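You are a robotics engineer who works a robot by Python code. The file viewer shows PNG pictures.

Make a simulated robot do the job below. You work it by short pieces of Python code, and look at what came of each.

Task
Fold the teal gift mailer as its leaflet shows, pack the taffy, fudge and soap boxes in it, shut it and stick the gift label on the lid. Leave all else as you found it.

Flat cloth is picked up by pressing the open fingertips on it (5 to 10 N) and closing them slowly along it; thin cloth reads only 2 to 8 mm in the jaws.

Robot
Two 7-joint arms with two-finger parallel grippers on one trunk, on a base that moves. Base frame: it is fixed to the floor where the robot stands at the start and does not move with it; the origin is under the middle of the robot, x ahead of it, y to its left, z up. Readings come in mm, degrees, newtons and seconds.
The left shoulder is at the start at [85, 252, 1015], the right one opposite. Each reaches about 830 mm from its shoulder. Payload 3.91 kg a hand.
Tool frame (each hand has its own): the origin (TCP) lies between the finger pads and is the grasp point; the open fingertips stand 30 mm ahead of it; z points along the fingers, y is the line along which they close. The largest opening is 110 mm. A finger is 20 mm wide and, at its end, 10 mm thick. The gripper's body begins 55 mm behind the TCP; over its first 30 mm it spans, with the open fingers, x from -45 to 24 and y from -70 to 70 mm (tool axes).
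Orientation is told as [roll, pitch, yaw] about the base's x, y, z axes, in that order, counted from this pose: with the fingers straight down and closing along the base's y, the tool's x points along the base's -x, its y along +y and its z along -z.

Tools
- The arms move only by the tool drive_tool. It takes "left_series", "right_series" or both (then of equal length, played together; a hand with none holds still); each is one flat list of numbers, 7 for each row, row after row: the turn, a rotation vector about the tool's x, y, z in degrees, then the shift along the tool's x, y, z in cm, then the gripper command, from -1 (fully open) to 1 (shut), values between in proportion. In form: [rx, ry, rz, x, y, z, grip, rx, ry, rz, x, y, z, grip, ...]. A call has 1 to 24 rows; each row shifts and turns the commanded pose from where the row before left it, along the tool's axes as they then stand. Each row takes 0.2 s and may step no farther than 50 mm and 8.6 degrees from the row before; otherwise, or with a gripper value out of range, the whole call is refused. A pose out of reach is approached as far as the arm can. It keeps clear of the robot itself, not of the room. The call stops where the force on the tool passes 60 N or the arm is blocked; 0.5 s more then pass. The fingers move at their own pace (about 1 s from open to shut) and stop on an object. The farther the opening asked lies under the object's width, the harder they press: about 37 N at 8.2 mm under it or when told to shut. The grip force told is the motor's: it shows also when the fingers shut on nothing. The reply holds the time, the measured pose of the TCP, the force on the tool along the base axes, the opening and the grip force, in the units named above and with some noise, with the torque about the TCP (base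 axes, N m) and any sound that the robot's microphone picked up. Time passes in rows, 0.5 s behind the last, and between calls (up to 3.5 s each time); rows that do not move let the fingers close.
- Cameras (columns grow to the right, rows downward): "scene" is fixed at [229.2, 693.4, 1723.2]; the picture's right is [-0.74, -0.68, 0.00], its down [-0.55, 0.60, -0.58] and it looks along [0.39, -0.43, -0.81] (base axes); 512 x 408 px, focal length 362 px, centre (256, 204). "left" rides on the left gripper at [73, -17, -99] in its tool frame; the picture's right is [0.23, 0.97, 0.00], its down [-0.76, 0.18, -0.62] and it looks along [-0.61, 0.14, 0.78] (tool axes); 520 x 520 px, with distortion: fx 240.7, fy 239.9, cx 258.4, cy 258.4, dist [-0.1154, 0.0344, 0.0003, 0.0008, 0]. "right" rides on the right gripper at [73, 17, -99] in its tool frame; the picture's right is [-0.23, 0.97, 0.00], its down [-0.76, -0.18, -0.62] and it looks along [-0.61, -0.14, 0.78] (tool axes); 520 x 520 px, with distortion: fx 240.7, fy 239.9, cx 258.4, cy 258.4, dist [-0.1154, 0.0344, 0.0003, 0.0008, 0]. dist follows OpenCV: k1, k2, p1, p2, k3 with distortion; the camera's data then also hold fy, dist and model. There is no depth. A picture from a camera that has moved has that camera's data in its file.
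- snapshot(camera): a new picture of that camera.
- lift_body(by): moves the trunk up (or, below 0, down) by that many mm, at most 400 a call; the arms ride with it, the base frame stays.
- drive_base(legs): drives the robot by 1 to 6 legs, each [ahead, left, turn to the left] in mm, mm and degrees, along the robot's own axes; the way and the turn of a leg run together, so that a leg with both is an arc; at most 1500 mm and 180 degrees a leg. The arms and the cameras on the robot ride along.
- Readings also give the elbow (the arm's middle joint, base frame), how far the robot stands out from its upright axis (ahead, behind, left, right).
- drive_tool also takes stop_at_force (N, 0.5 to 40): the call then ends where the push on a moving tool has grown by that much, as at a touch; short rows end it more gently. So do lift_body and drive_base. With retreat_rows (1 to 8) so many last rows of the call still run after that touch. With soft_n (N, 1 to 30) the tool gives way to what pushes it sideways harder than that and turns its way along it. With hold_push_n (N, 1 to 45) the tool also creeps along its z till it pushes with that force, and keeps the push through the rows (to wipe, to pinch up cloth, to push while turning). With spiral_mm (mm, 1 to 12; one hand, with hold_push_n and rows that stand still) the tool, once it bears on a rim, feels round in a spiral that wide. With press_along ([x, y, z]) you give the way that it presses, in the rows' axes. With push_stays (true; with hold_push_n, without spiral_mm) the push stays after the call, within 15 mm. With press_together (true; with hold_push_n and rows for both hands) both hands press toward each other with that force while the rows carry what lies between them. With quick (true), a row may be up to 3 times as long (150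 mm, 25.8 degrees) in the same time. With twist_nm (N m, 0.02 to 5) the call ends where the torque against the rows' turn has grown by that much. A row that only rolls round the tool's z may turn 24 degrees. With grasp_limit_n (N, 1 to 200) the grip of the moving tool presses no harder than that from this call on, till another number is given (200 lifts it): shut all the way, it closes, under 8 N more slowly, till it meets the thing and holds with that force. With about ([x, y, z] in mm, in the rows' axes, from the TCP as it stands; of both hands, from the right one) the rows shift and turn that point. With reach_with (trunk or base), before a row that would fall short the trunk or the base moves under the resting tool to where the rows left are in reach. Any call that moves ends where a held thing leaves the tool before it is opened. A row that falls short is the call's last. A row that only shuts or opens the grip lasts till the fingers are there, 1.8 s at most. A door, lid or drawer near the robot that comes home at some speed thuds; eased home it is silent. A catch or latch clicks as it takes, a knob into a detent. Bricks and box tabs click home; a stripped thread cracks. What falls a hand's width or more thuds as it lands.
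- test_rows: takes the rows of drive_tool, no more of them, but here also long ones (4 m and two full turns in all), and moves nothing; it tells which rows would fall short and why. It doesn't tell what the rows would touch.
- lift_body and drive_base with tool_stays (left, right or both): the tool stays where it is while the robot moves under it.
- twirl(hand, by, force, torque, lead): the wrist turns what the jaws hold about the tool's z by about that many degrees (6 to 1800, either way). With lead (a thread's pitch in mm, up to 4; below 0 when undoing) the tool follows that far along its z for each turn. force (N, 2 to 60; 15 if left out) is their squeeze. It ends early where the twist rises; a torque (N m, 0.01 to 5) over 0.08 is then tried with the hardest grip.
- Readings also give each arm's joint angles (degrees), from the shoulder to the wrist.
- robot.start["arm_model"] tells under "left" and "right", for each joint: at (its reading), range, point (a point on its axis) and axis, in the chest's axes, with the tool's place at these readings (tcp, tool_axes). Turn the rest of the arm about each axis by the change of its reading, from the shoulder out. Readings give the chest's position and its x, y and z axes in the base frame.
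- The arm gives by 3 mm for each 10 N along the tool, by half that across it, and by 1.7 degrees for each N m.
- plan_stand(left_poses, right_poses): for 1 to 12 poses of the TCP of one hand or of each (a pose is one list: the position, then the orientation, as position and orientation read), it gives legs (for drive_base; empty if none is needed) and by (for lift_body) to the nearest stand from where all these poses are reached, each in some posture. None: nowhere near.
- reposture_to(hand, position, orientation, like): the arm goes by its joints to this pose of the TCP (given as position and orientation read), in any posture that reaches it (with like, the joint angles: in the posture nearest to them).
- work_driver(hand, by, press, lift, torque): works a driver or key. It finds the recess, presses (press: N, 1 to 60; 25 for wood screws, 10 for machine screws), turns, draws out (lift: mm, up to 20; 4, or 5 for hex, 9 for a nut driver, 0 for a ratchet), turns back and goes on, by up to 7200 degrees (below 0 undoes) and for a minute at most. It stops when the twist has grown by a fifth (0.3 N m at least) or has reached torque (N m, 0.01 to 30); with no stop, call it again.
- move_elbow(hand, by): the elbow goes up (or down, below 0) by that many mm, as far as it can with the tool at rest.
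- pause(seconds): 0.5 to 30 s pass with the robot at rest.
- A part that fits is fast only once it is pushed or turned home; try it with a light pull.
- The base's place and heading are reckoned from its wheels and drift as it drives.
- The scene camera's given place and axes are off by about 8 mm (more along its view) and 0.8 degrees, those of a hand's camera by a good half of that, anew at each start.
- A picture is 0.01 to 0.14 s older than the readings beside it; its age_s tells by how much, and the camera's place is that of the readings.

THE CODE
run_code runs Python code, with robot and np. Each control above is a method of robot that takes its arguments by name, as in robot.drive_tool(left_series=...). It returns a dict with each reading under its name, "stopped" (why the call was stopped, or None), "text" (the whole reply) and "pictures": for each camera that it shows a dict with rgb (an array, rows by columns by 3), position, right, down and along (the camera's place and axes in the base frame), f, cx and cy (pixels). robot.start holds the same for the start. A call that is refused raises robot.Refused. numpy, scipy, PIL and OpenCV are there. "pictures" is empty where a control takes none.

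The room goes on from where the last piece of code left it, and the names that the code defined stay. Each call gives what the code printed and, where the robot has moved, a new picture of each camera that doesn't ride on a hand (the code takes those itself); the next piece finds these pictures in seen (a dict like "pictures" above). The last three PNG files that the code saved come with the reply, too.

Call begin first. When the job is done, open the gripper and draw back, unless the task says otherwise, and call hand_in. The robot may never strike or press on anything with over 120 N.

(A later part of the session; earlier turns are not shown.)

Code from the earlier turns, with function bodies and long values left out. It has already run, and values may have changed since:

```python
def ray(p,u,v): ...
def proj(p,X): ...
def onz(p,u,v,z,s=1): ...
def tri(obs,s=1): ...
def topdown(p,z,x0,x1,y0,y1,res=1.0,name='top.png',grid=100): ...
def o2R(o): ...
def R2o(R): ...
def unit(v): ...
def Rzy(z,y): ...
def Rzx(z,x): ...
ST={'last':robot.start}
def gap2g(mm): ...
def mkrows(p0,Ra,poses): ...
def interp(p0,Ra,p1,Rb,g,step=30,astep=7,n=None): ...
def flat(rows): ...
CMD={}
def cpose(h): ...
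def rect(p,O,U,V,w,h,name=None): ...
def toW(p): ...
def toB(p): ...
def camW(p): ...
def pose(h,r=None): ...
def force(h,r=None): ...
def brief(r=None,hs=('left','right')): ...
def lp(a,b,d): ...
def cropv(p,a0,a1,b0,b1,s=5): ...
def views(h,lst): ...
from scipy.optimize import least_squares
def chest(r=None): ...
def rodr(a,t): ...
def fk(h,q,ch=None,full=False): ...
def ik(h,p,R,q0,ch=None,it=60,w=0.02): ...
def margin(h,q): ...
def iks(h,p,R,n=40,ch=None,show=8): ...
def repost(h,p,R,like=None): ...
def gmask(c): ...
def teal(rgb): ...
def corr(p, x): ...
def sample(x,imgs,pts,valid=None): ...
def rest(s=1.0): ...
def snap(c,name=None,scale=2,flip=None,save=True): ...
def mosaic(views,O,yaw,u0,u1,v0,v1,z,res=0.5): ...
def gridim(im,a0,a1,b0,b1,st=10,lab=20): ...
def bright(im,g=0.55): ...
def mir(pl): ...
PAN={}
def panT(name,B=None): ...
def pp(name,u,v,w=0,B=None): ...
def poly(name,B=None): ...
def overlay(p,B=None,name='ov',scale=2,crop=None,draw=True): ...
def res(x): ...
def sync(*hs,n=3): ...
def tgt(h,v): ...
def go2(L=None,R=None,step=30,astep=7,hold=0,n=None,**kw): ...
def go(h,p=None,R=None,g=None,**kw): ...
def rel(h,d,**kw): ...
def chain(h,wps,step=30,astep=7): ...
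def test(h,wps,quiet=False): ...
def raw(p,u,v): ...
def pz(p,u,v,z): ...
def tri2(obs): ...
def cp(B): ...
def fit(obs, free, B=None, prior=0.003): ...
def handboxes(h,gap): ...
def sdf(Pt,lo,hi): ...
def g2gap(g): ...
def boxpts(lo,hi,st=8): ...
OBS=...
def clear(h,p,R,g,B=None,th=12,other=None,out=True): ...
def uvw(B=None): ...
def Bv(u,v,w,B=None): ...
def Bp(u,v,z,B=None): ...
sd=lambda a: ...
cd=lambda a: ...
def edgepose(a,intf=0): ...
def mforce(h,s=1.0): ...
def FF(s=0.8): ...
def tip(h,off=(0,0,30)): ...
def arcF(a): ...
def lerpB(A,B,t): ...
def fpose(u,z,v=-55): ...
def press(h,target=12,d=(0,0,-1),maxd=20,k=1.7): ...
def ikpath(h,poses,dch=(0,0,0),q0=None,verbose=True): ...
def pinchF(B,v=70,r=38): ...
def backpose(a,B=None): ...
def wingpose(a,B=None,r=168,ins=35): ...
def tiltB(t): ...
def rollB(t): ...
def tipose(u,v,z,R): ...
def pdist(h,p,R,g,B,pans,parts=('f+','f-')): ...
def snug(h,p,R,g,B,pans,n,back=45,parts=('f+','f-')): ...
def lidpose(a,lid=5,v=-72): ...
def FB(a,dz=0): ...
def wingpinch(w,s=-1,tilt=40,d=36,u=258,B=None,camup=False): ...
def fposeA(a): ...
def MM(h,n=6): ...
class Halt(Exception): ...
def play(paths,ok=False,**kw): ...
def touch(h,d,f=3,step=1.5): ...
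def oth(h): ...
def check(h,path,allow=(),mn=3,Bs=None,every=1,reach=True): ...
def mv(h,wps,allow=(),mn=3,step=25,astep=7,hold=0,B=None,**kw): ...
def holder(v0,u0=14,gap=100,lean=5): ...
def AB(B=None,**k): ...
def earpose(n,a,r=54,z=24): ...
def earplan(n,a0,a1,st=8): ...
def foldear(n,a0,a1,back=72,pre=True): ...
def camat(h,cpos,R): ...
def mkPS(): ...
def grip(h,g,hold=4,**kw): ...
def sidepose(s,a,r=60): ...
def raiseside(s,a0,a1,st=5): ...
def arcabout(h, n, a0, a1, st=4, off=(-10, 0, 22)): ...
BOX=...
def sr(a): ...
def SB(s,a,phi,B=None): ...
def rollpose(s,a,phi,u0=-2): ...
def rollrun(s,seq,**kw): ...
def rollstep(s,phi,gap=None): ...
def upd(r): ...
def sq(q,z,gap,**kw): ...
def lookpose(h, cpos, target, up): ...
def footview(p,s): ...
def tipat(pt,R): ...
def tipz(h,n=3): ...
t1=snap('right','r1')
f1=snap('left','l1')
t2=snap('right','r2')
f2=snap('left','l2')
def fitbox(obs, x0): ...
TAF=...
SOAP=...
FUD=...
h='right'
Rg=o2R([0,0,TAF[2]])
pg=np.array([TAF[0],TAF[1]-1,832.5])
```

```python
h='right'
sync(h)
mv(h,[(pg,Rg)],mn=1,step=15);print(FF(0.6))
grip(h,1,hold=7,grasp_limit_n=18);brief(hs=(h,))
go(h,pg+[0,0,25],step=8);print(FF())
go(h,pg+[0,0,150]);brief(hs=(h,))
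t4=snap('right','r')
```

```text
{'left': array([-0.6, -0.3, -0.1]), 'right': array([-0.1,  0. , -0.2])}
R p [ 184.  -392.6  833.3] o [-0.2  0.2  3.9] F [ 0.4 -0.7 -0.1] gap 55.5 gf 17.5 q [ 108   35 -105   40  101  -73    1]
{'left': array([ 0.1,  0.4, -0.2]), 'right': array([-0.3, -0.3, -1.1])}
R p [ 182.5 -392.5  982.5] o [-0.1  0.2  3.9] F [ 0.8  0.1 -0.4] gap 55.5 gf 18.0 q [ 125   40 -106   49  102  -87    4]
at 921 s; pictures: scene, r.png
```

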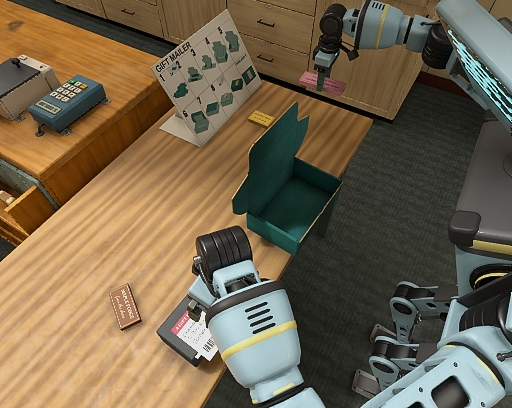

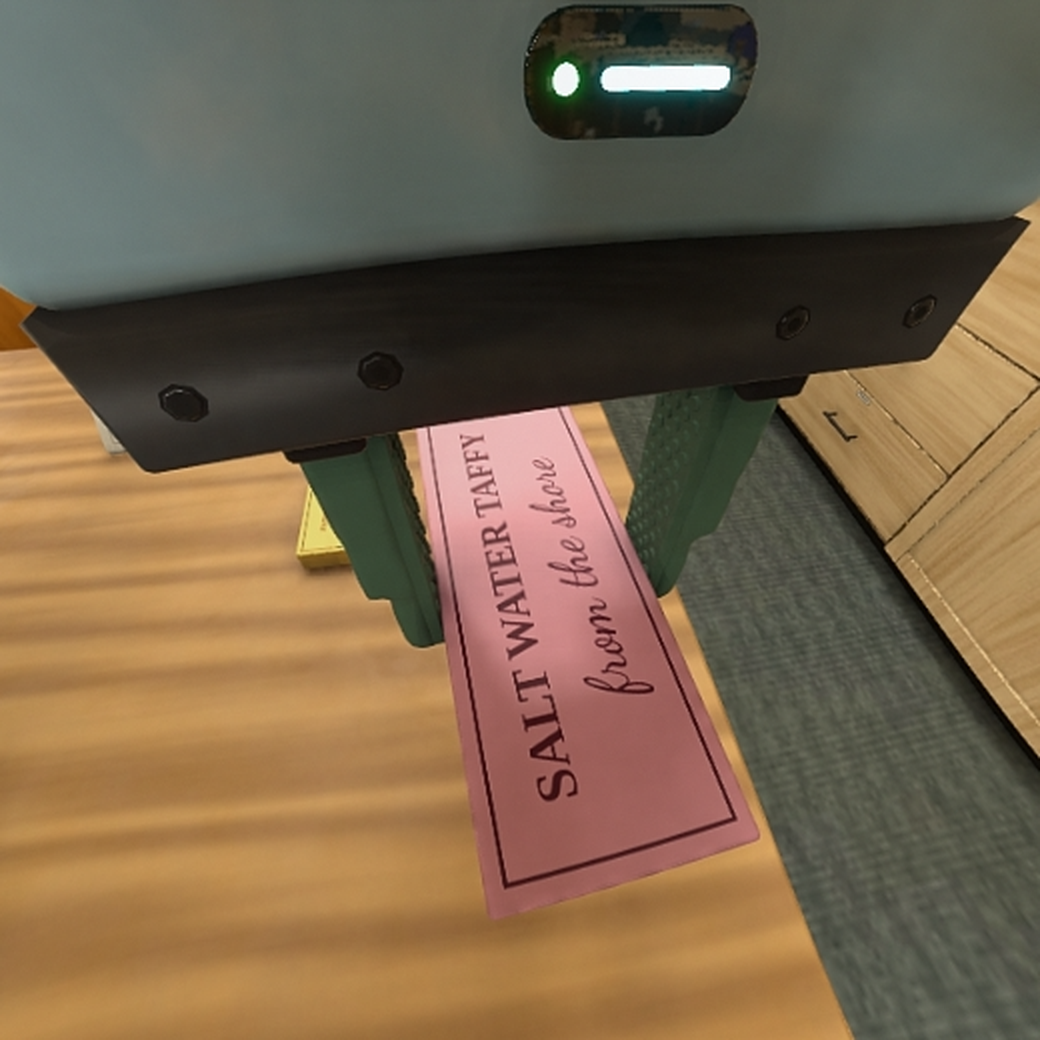

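```python
h='right'
Rp=uvw()@o2R([0,0,-90])
mv(h,[(np.array([50,-340,985.]),Rg),(Bp(-30,-220,185),uvw()@o2R([0,0,-45])),(Bp(-25,-100,185),Rp),(Bp(-15,0,160),Rp)],step=30)
brief(hs=(h,));a=snap('right','r');overlay(a,name='r')
```

```text
R p [ 47.1  22.4 960. ] o [  0.   -0.2 -94. ] F [-1.5  0.2 -1.4] gap 55.5 gf 18.0 q [ 128   11 -107   87  103  -77  166]
at 927 s; pictures: scene, r.png
```

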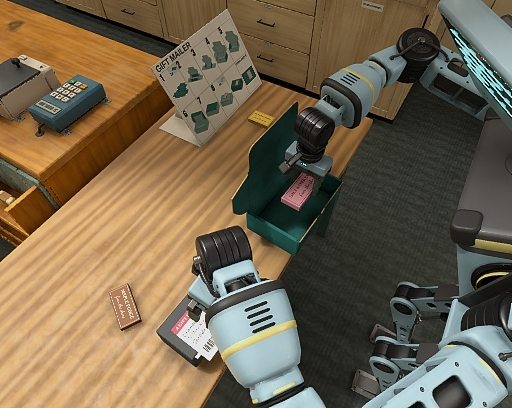

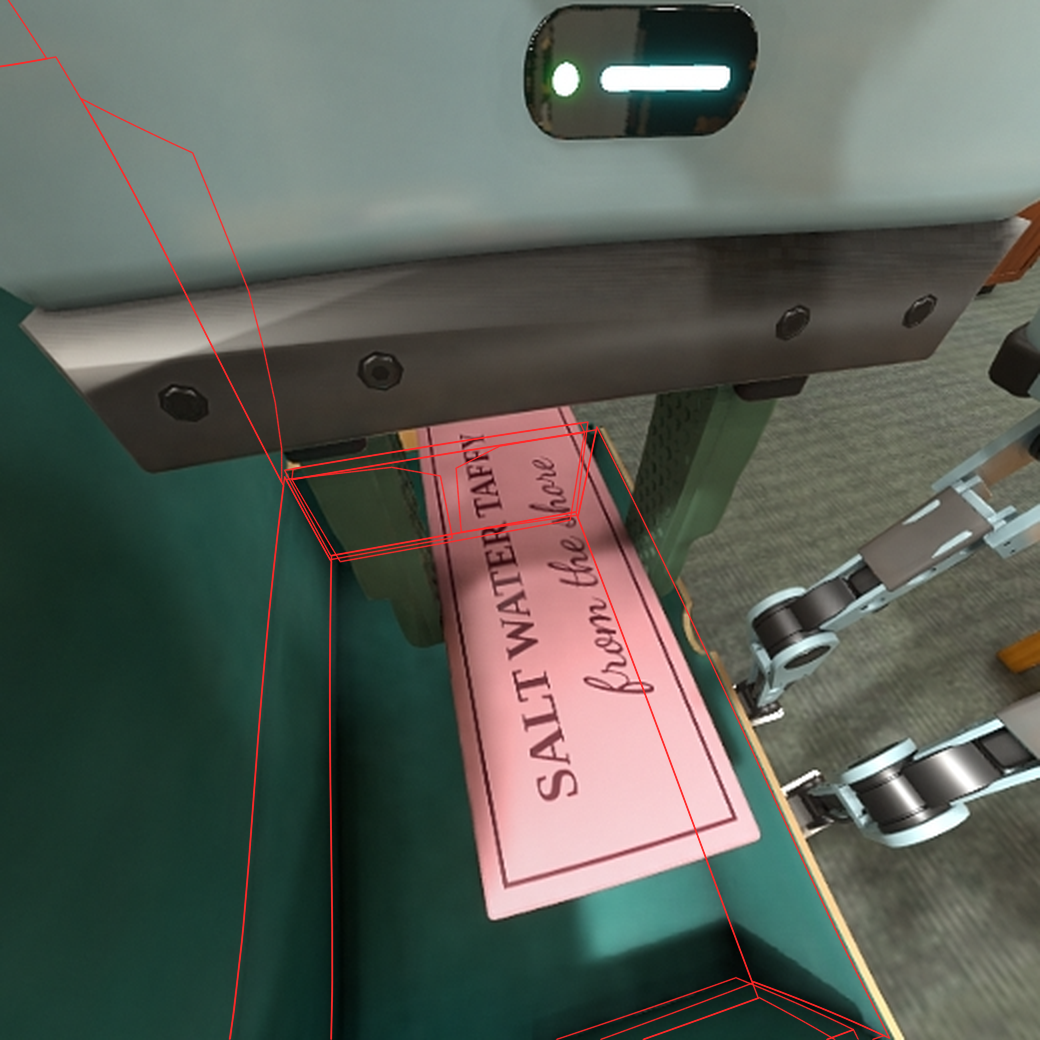

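```python
h='right'
sync(h)
mv(h,[(Bp(0,0,100),Rp),(Bp(2,0,42),Rp)],step=20);print(FF())
def setdown(h,thr=1.2,maxd=12):
    f0=FF(0.8)[h][2]
    for i in range(int(maxd/1.5)):
        rel(h,[0,0,-1.5],n=1);f=FF(0.6)[h]
        if f[2]-f0>thr: break
    print('set down',f0,f,pose(h)[0])
setdown(h)
grip(h,gap2g(72),hold=4)
mv(h,[(Bp(-8,0,130),Rp)],mn=0.5,step=20)
a=snap('right','r');overlay(a,name='r');brief(hs=(h,))
```

```text
{'left': array([-0.2,  0. ,  0.1]), 'right': array([-0.2,  0.1, -1.3])}
set down -1.0499999999999998 [ 0.2 -0.4  2.6] [ 70.9  19.2 835.9]
R p [ 62.6  20.3 928.6] o [  0.2   0.2 -94.5] F [ 1.1 -0.1  0.6] gap 72.7 gf 0.0 q [ 126   10 -110   83  102  -74  164]
at 940 s; pictures: scene, r.png
```

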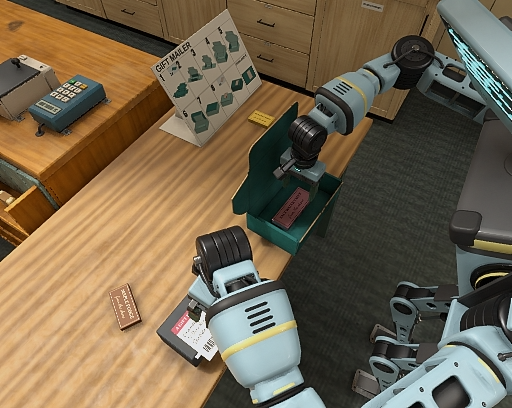

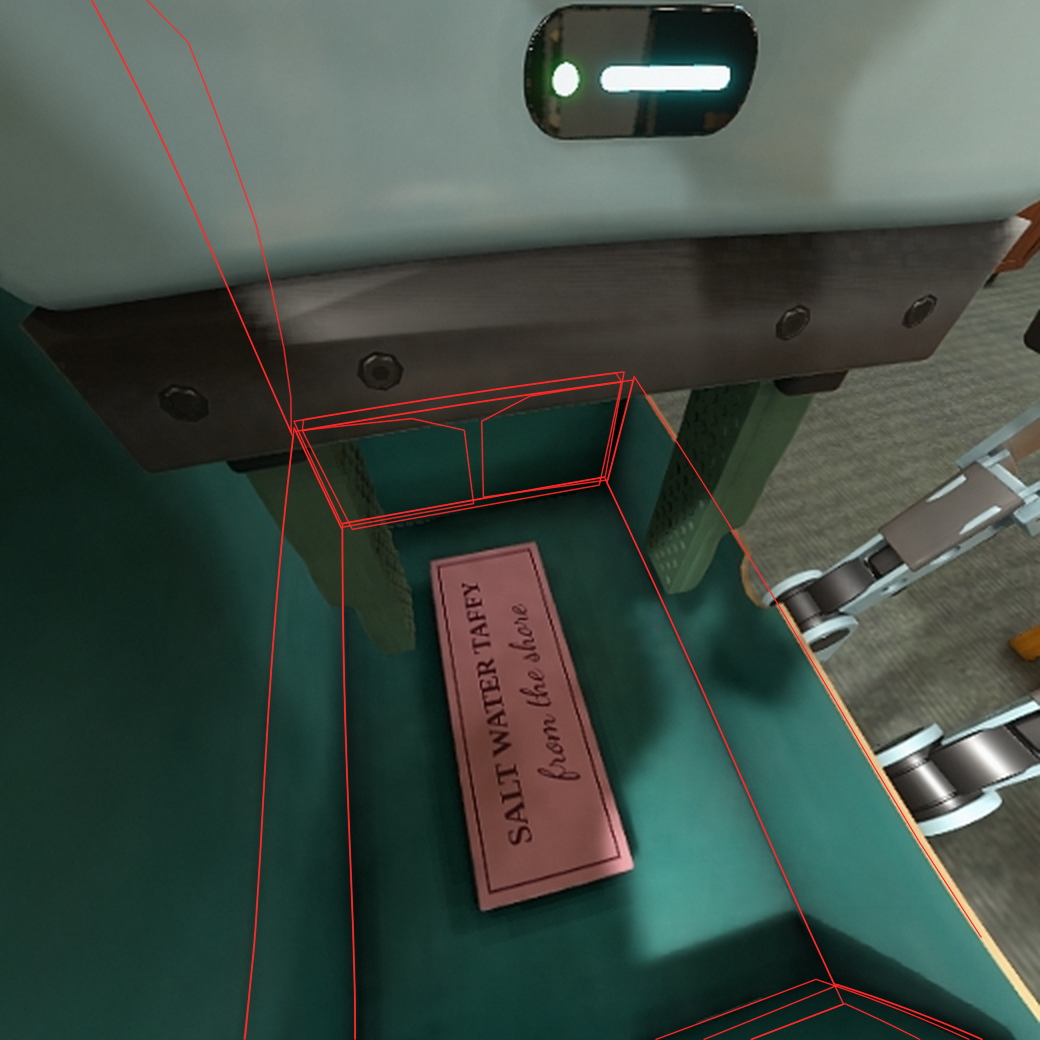

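```python
h='right'
Rq=uvw()@o2R([0,-4,0])
mv(h,[(Bp(-25,0,140),Rp),(Bp(-42,0,140),Rq)],step=20)
sync(h)
mv(h,[(tipat(Bp(-42,0,8),Rq),Rq)],step=20,mn=2);print(FF())
for u in (-25,-5,10,20,35,50,60):
    go(h,tipat(Bp(u,0,8),Rq),step=5);print(u,FF(0.5)[h])
go(h,tipat(Bp(45,0,8),Rq),step=8)
go(h,tipat(Bp(20,0,150),Rq));a=snap('right','r');brief(hs=(h,))
```

```text
{'left': array([-0.5, -0.5,  0.1]), 'right': array([ 0.2, -0.2,  0. ])}
-25 [-0.  -0.2  0. ]
-5 [-0.   0.3 -0. ]
10 [-0.3  0.   0.4]
20 [-0.5  0.2  0.3]
35 [-0.6 -0.1 -0.1]
50 [-0.4 -0.   0. ]
60 [-0.7  0.3 -0.3]
R p [ 86.1  17.1 981.4] o [-0.3 -4.2 -4.4] F [ 0.9 -0.8  1. ] gap 72.7 gf 0.1 q [ 127   11 -103   80   99  -81   73]
at 960 s; pictures: scene, r.png
```

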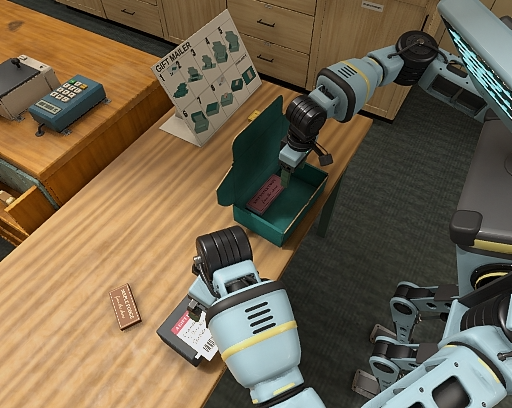

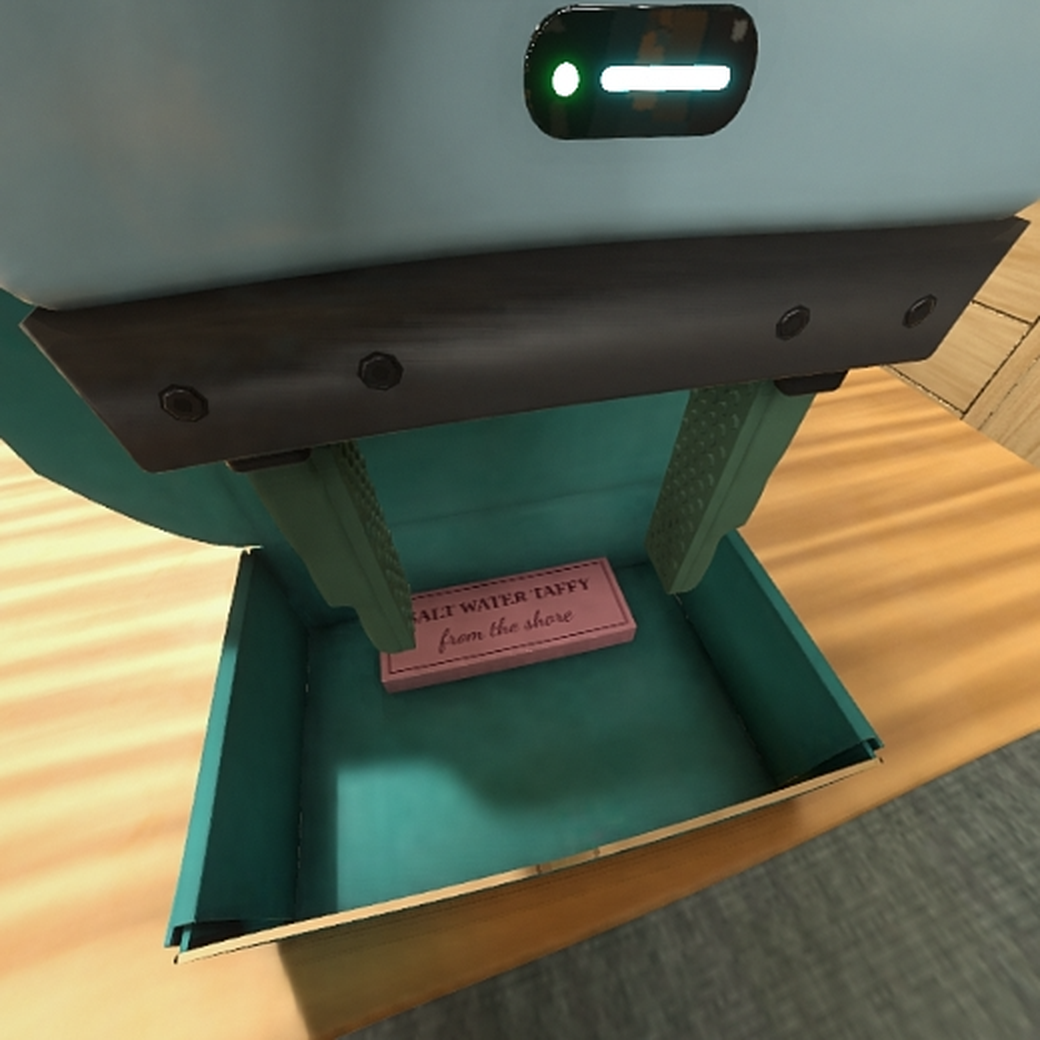

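```python
print({k:poly(k).round(0).tolist() for k in ()}); print(PAN)
```

```text
{}
{'floor': (None, None, None, [(-82, -128.5), (-82, 128.5), (82, 128.5), (82, -128.5)]), 'F': ('floor', (-82, 0), (0, 1), [(-82, np.float64(-123.5)), (-82, np.float64(123.5)), (-160.5, np.float64(123.5)), (-160.5, np.float64(-123.5))]), 'B': ('floor', (82, 0), (0, -1), [(82, np.float64(-123.5)), (82, np.float64(123.5)), (160.5, np.float64(123.5)), (160.5, np.float64(-123.5))]), 'lid': ('B', (160.5, 0), (0, -1), [(160.5, -117), (160.5, 117), (321, 117), (321, -117)]), 'tuck': ('lid', (321, 0), (0, -1), [(321, -112), (321, 112), (378, 111), (390, 106), (395, 94), (395, -94), (390, -106), (378, -111)]), 'eFL': ('F', (0, np.float64(123.5)), (1, 0), [(-84.5, np.float64(123.5)), (-84.5, 202.5), (-142, 202.5), (-154.5, 178), (-158.5, np.float64(123.5))]), 'eBL': ('B', (0, np.float64(123.5)), (1, 0), [(84.5, np.float64(123.5)), (84.5, 202.5), (142, 202.5), (154.5, 178), (158.5, np.float64(123.5))]), 'SL': ('floor', (0, 128.5), (1, 0), [(-82.5, 128.5), (-82.5, 207), (82.5, 207), (82.5, 128.5)]), 'PL': ('SL', (0, 207), (1, 0), [(-78, 207), (-78, 215), (78, 215), (78, 207)]), 'IL': ('PL', (0, 215), (1, 0), [(-78, 215), (-75.5, 291), (75.5, 291), (78, 215)]), 'wL': ('lid', (0, 117), (1, 0), [(163, 117), (168, 137), (183, 157), (205, 174), (230, 187), (289, 187), (314, 117)]), 'eFR': ('F', (0, np.float64(-123.5)), (-1, 0), [(-84.5, np.float64(-123.5)), (-84.5, -202.5), (-142, -202.5), (-154.5, -178), (-158.5, np.float64(-123.5))]), 'eBR': ('B', (0, np.float64(-123.5)), (-1, 0), [(84.5, np.float64(-123.5)), (84.5, -202.5), (142, -202.5), (154.5, -178), (158.5, np.float64(-123.5))]), 'SR': ('floor', (0, -128.5), (-1, 0), [(-82.5, -128.5), (-82.5, -207), (82.5, -207), (82.5, -128.5)]), 'PR': ('SR', (0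, -207), (-1, 0), [(-78, -207), (-78, -215), (78, -215), (78, -207)]), 'IR': ('PR', (0, -215), (-1, 0), [(-78, -215), (-75.5, -291), (75.5, -291), (78, -215)]), 'wR': ('lid', (0, -117), (-1, 0), [(163, -117), (168, -137), (183, -157), (205, -174), (230, -187), (289, -187), (314, -117)])}
at 960 s; pictures: none, as the robot has not moved
```

```python
BOX=fit([(a,'F',-160.5,123.5,174,963,0),(a,'F',-160.5,-123.5,883,758,0),(a,'SL',-82.5,207,165,946,-1.5),(a,'SR',-82.5,-207,884,745,-1.5),(a,'SL',82.5,207,244,549,-1.5),(a,'wL',230,187,36,471,0)],['x','y','yaw','F','lid'],dict(BOX,x=110))
mv('right',[(np.array([120,-330,1020.]),o2R([0,-10,0]))] if False else [(Bp(-30,-100,220),Rq),(np.array([80,-320,1020.]),o2R([0,-10,0]))])
mv('left',[(np.array([150,450,1040.]),o2R([0,-10,0]))])
r=upd(robot.drive_base(legs=[[165,0,0]],tool_stays='both'));print(r['stopped']);sync();print(chest()[0]);brief()
```

```text
{'x': 114.6, 'y': 19.7, 'yaw': -4.5, 'F': 85.7, 'lid': -0.2} res [-3.8  0.1  2.4 -2.8  0.7  0.2  0.6  0.1  1.9 -1.1 -0.5 -0.4]
None
[-252.5   34.1 1166. ]
L p [ 150.6  450.9 1041. ] o [  0.2 -10.   -0.1] F [0.2 0.9 0. ] gap 110.0 gf 0.1 q [119  78 -82 114  90 -93  36]
R p [  80.5 -322.1 1021. ] o [ -0.2 -10.1  -0.3] F [ 0.1 -0.3  0.3] gap 72.7 gf 0.2 q [133  83 -99 134  90 -89  52]
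at 970 s; pictures: scene
```

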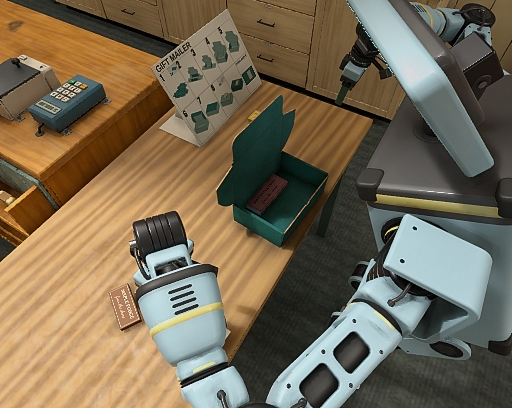

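```python
h='left'
Rg=o2R([0,0,FUD[2]]);pg=np.array([FUD[0],FUD[1],832.5])
OBS.pop('fudge')
grip(h,gap2g(85),hold=2)
mv(h,[(pg+[-40,0,150],Rg),(pg+[0,0,70],Rg)]);sync(h)
for yw in (90,-90):
    Rp=uvw()@o2R([0,0,yw])
    print(yw,test(h,[(pg,Rg),(pg+[0,0,160],Rg),(np.array([120,400,1000.]),uvw()@o2R([0,0,0])),(Bp(-30,220,190),uvw()@o2R([0,0,yw/2])),(Bp(-20,45,190),Rp),(Bp(-17,45,36),Rp)]))
    clear(h,Bp(-17,45,36),Rp,gap2g(62))
f3=snap('left','l');brief(hs=(h,))
```

```text
left every row is in reach
90 True
l {'f+/floor': 3.0, 'f-/floor': 3.0, 'body/F': 9.8, 'f+/table': 6.0, 'f-/table': 6.0}
left every row is in reach
-90 True
l {'f+/floor': 3.0, 'f-/floor': 3.0, 'body/F': 9.8, 'f+/table': 6.0, 'f-/table': 6.0}
L p [304.5 508.3 903.7] o [  0.1   0.  -30.7] F [-0.7  0.8 -0.4] gap 84.9 gf 0.0 q [107  50 -86  59  86 -86 -22]
at 975 s; pictures: scene, l.png
```

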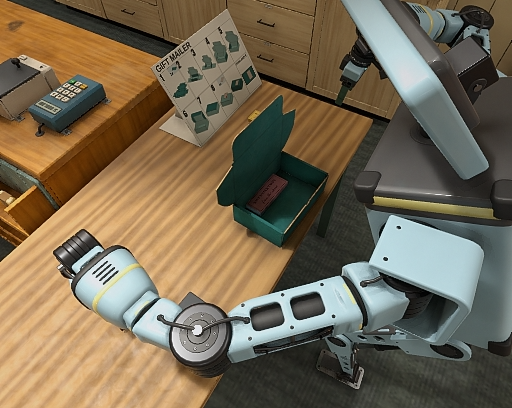

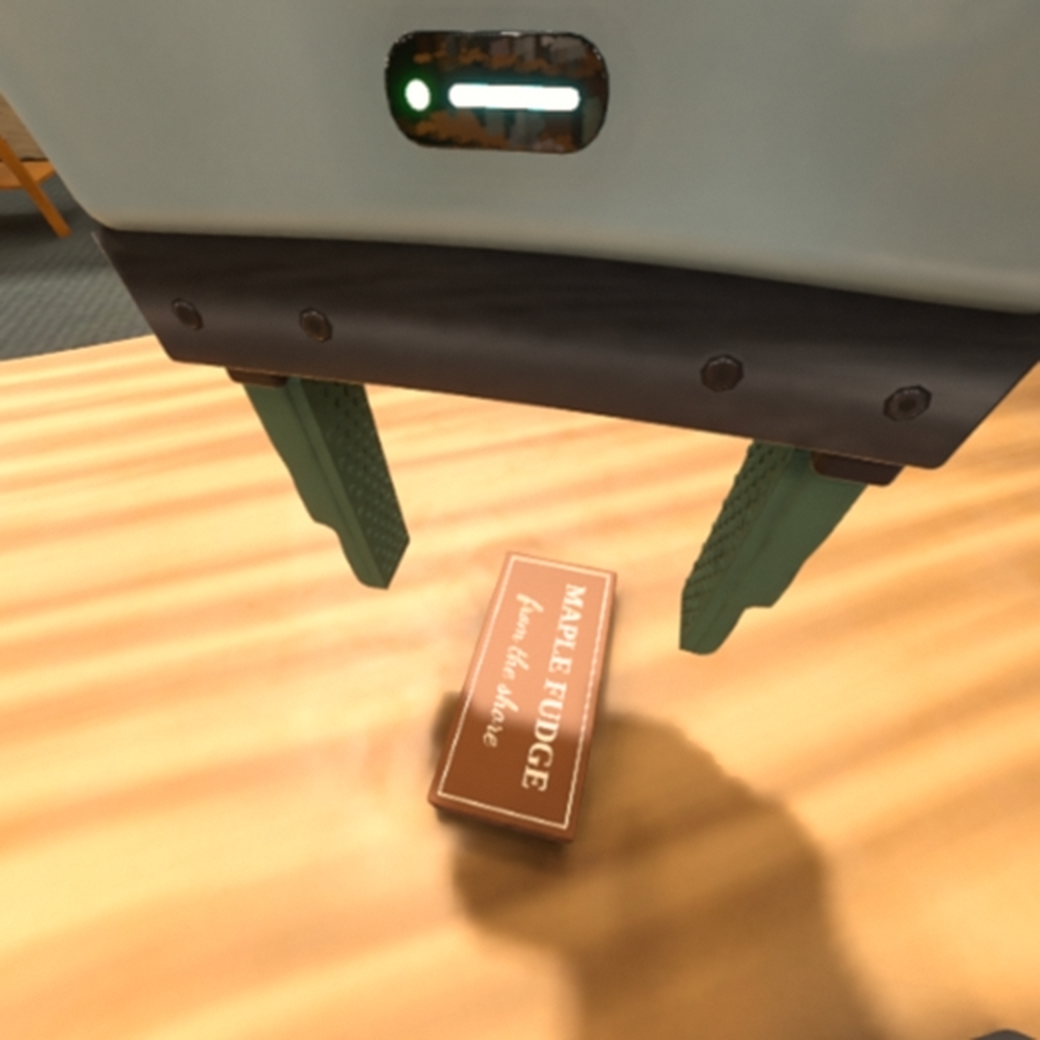

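```python
h='left'
def rectfrom(pic,pts,z):
    c=np.array([pz(pic,x,y,z) for x,y in pts]);m=c.mean(0);d=(c[0]+c[1]-c[2]-c[3])/2;w=(c[0]+c[3]-c[1]-c[2])/2
    print(m.round(1),np.degrees(np.arctan2(d[1],d[0])).round(1),np.linalg.norm(d).round(1),np.linalg.norm(w).round(1));return m,np.degrees(np.arctan2(d[1],d[0]))
m,yw=rectfrom(f3,[(507,551),(617,572),(572,841),(428,802)],814.5)
assert np.linalg.norm(m[:2]-FUD[:2])<10
Rg=o2R([0,0,yw]);pg=np.array([m[0],m[1],832.5])
mv(h,[(pg+[0,0,30],Rg),(pg,Rg)],mn=1,step=15);print(FF(0.6))
grip(h,1,hold=7,grasp_limit_n=18);brief(hs=(h,))
go(h,pg+[0,0,25],step=8);print(FF())
Rp=uvw()@o2R([0,0,90])
mv(h,[(pg+[0,0,160],Rg),(np.array([120,380,995.]),uvw()),][:1]+[(np.array([110,380,995.]),o2R([0,0,0])),(Bp(-35,220,190),uvw()@o2R([0,0,45])),(Bp(-25,100,185),Rp),(Bp(-17,45,150),Rp)])
sync(h);a=snap('left','l');overlay(a,name='l');brief(hs=(h,))
```

```text
[302.6 508.6 814.5] -31.2 110.8 51.4
{'left': array([-0.3, -0.3,  0.3]), 'right': array([ 0.4, -0.2,  0. ])}
L p [302.1 507.7 832. ] o [  0.    0.1 -31.2] F [0.  0.1 0.3] gap 51.4 gf 18.1 q [101  48 -88  55  87 -77 -24]
{'left': array([-0. , -0. , -0.8]), 'right': array([-0.1,  0.4, -0. ])}
L p [102.3  65.8 950.2] o [ 0.   0.2 85.5] F [-0.4 -0.6 -0.5] gap 51.4 gf 17.0 q [ 145   11 -124  113  111  -56  172]
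at 992 s; pictures: scene, l.png
```

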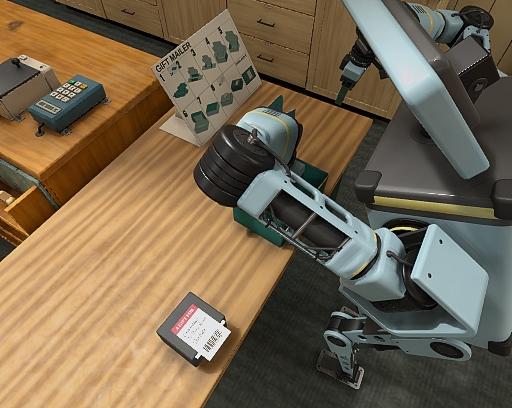

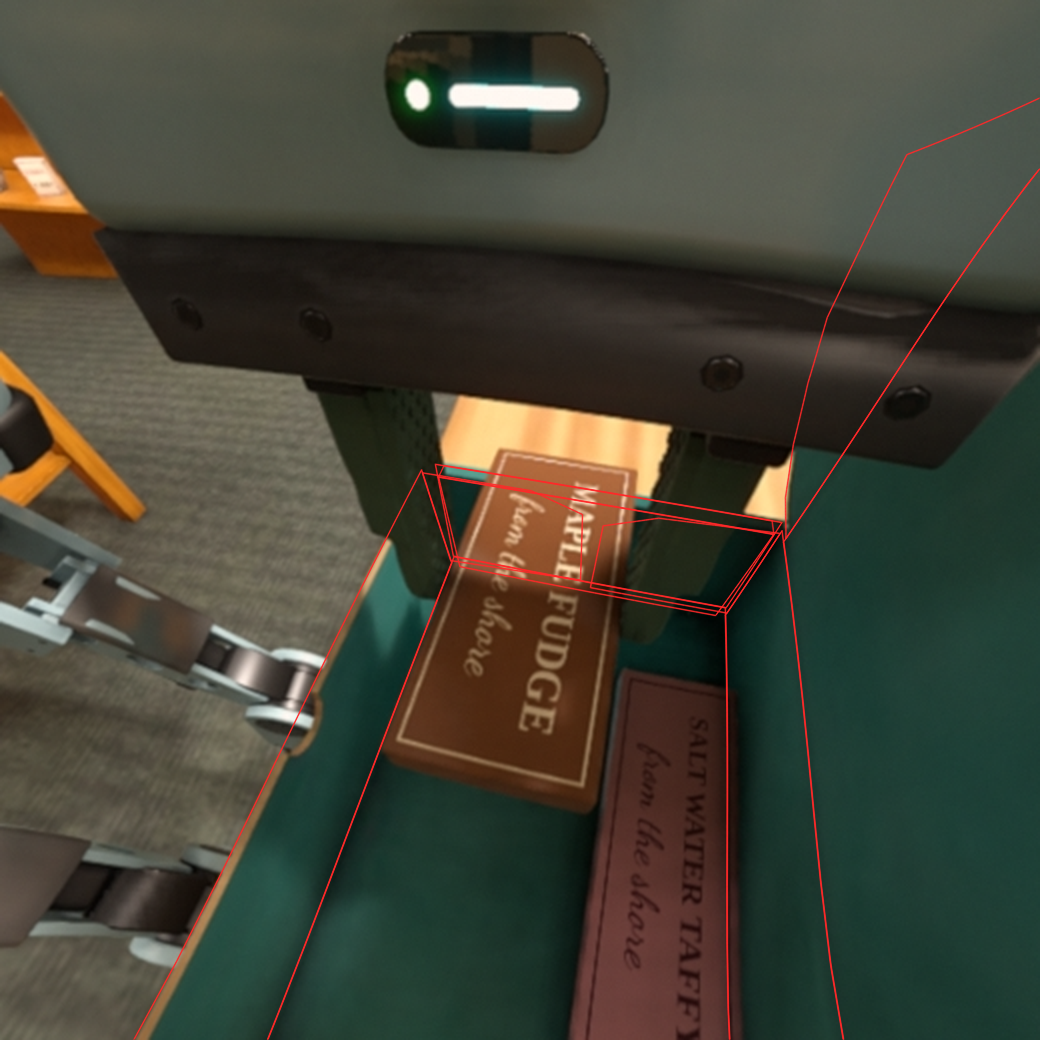

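```python
r=ST['last'];print([k for k in r.keys()])
def elb(h): return toW(ST['last'][h+'_elbow'])
def inbox(p): return (uvw().T@(np.array(p)-Bp(0,0,0))).round(0)
print(inbox(elb('left')),inbox(elb('right')))
print([j['range'] for j in robot.start['arm_model']['left']['joints']] if 'joints' in robot.start['arm_model']['left'] else robot.start['arm_model']['left'].keys())
```

```text
['stopped', 'text', 'time_s', 'left_position', 'left_orientation', 'left_contact_force', 'left_mean force', 'left_moment', 'left_finger_gap', 'left_grip_force', 'left_joint angles', 'left_elbow', 'right_position', 'right_orientation', 'right_contact_force', 'right_mean force', 'right_moment', 'right_finger_gap', 'right_grip_force', 'right_joint angles', 'right_elbow', 'trunk travel left (down, up)', 'robot x, y, heading', 'stands out', 'chest position', 'chest axes', 'stops so far', 'pictures']
[-77. 297. 503.] [-234. -584.  369.]
dict_keys(['at', 'range', 'point', 'axis', 'slides', 'tcp', 'tool_axes'])
at 992 s; pictures: none, as the robot has not moved
```

```python
h='left'
mv(h,[(Bp(-22,45,100),Rp),(Bp(-22,45,41),Rp)],step=20);print(FF(),inbox(elb(h)))
setdown(h)
grip(h,gap2g(61),hold=4);print(FF())
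mv(h,[(Bp(-22,45,150),Rp)],mn=0.5,step=20)
a=snap('left','l');brief(hs=(h,))
mv(h,[(Bp(-25,100,185),Rp),(Bp(-35,220,190),uvw()@o2R([0,0,45])),(np.array([110,380,1010.]),o2R([0,-5,0]))])
h='right'
Rg=o2R([0,0,SOAP[2]]);pg=np.array([SOAP[0],SOAP[1],832.5])
OBS.pop('soap')
grip(h,gap2g(85),hold=2)
mv(h,[(np.array([250,-340,1000.]),Rg),(pg+[0,0,70],Rg)]);sync(h)
s3=snap('right','r');brief()
```

```text
{'left': array([-2.5,  0.5, 11.9]), 'right': array([-0.3, -0.2, -0.1])} [-69. 198. 496.]
set down 11.399999999999999 [-1.4  1.5 14.7] [ 94.7  67.5 842.6]
{'left': array([ 0.2, -0.1, -0.1]), 'right': array([0.3, 0.1, 0. ])}
L p [ 94.1  66.4 947.3] o [ 0.2 -0.2 85.5] F [-0.  -0.5 -0.6] gap 61.5 gf 0.0 q [ 157    2 -135  115  125  -42  164]
L p [ 108.5  378.5 1009.6] o [ 0.3 -5.2  0. ] F [-0.3 -0.  -0.3] gap 61.5 gf 0.0 q [ 146   73 -116  126   95  -85   51]
R p [ 358.5 -283.6  904.6] o [ 0.2  0.  -0.5] F [ 0.1  0.4 -0.3] gap 85.6 gf 0.0 q [113  32 -98  54  94 -81  22]
at 1010 s; pictures: scene, l.png, r.png
```

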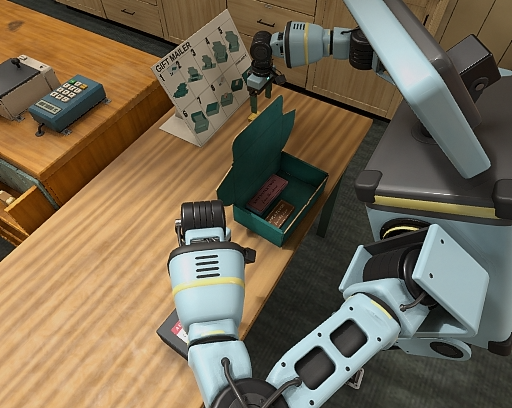

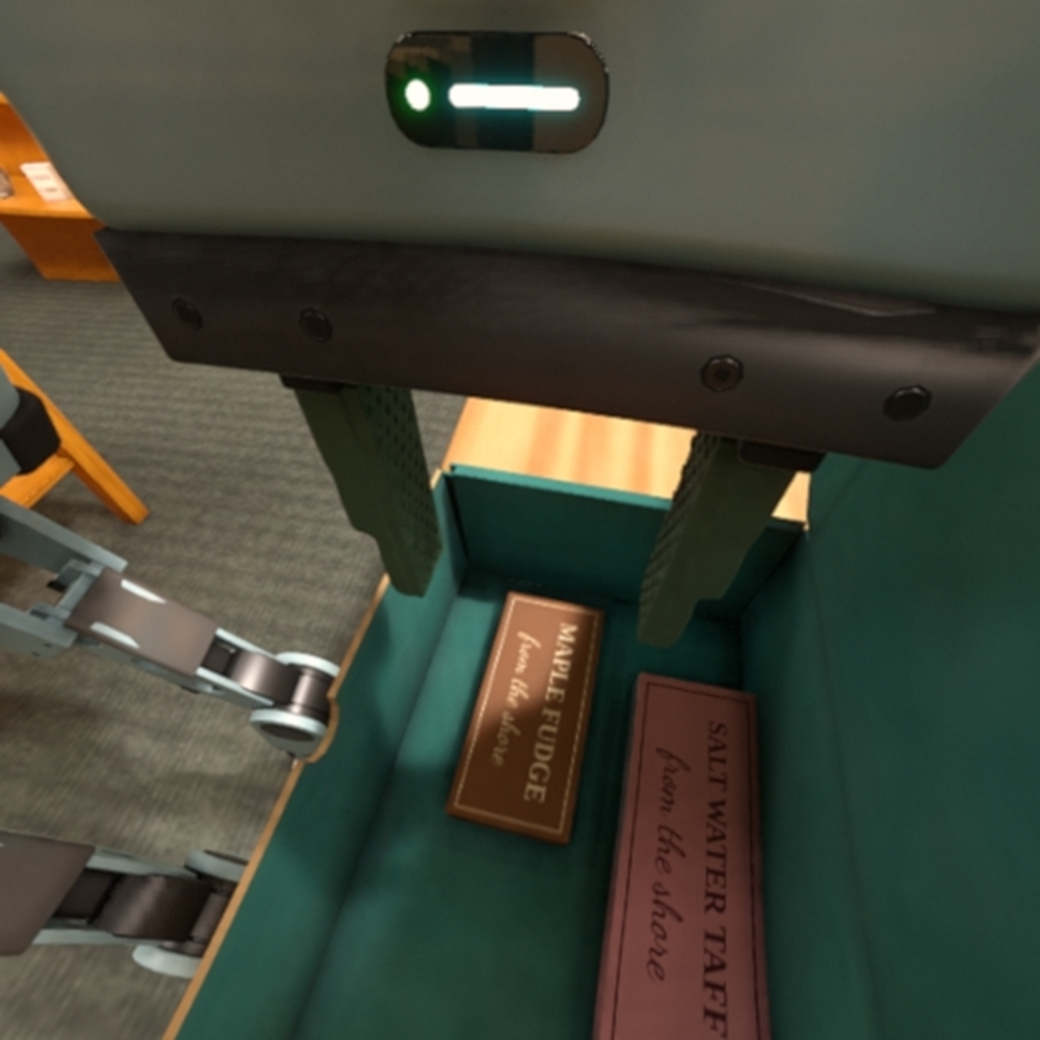

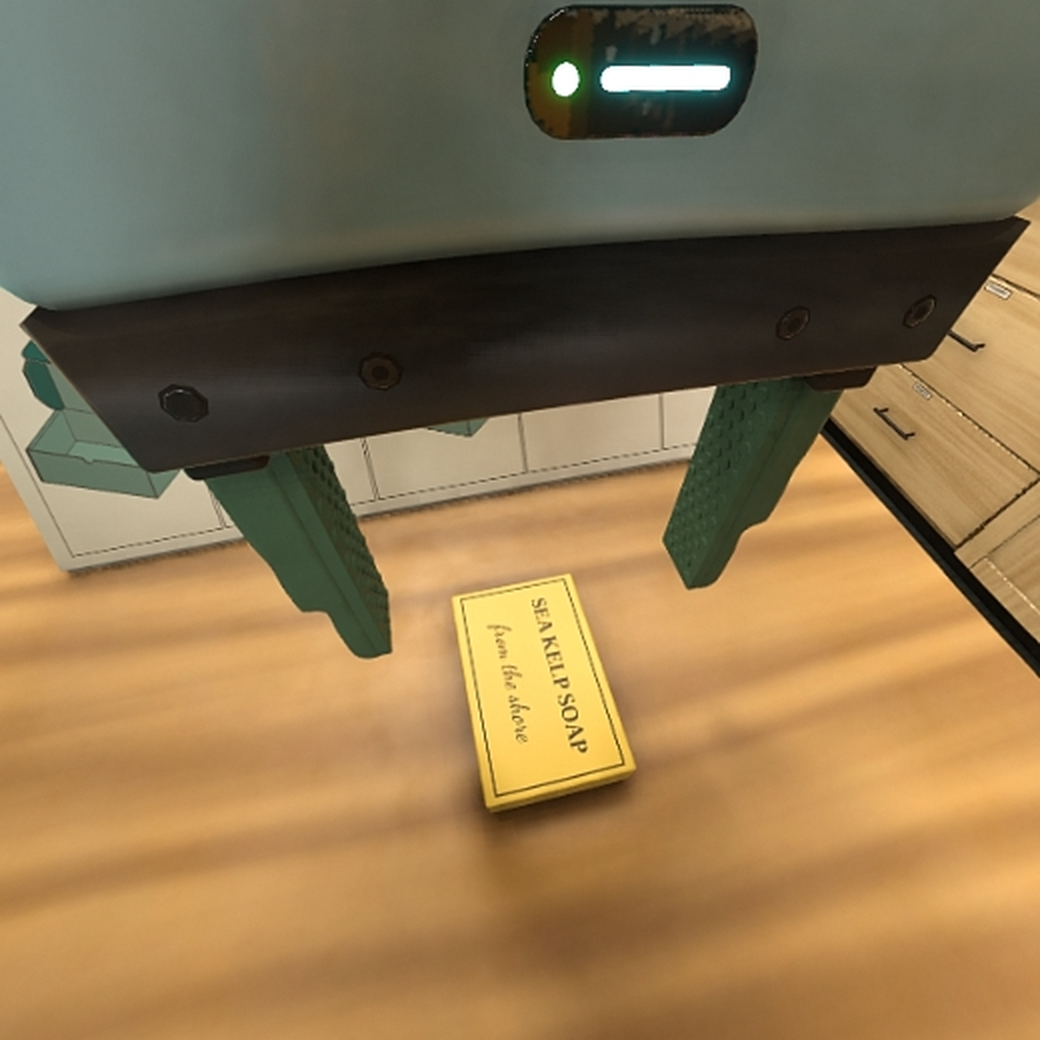

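```python
overlay(a,name='l')
print([inbox(pz(a,x,y,817.5)) for x,y in [(508,591),(606,609),(569,843),(447,812)]])
print([inbox(pz(a,x,y,819.5)) for x,y in [(640,673),(756,694)]])
h='right'
m,yw=rectfrom(s3,[(452,596),(570,573),(636,768),(487,807)],815)
assert np.linalg.norm(m[:2]-SOAP[:2])<10
Rg=o2R([0,0,yw]);pg=np.array([m[0],m[1],832.5])
mv(h,[(pg+[0,0,30],Rg),(pg,Rg)],mn=1,step=15);print(FF(0.6))
grip(h,1,hold=7,grasp_limit_n=18);brief(hs=(h,));s4=snap('right',save=False)
go(h,pg+[0,0,25],step=8);print(FF())
Rp=uvw()@o2R([0,0,90])
mv(h,[(pg+[-30,0,160],Rg),(np.array([110,-330,995.]),o2R([0,0,20])),(Bp(-35,-220,190),uvw()@o2R([0,0,60])),(Bp(-25,-100,185),Rp),(Bp(-20,-58,150),Rp)])
sync(h);s5=snap('right','r');overlay(s5,name='r');overlay(s4,name='r0',draw=False);brief(hs=(h,));print(inbox(elb(h)))
```

```text
[array([-49., 103.,  17.]), array([  4., 104.,  17.]), array([ 4., -7., 17.]), array([-47.,  -8.,  17.])]
[array([25., 71., 19.]), array([81., 72., 19.])]
[ 356.7 -283.   815. ] -1.0 84.8 53.5
{'left': array([-0.1,  0.2,  0. ]), 'right': array([-0.2, -0.2,  0.2])}
R p [ 355.3 -281.5  830.5] o [-0.3 -0.3 -1.1] F [-0.1 -0.7 -0.2] gap 53.2 gf 17.6 q [106  30 -98  49  91 -75  22]
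{'left': array([-0.2,  0. ,  0.4]), 'right': array([-0.3,  0.1, -0.6])}
R p [ 91.5 -33.2 946.8] o [ 0.   0.2 85.1] F [-0.2  0.2 -0.9] gap 53.2 gf 17.5 q [120  26 -97 120  91 -84   8]
[  -9. -360.  371.]
at 1025 s; pictures: scene, l.png, r.png, r0.png
```

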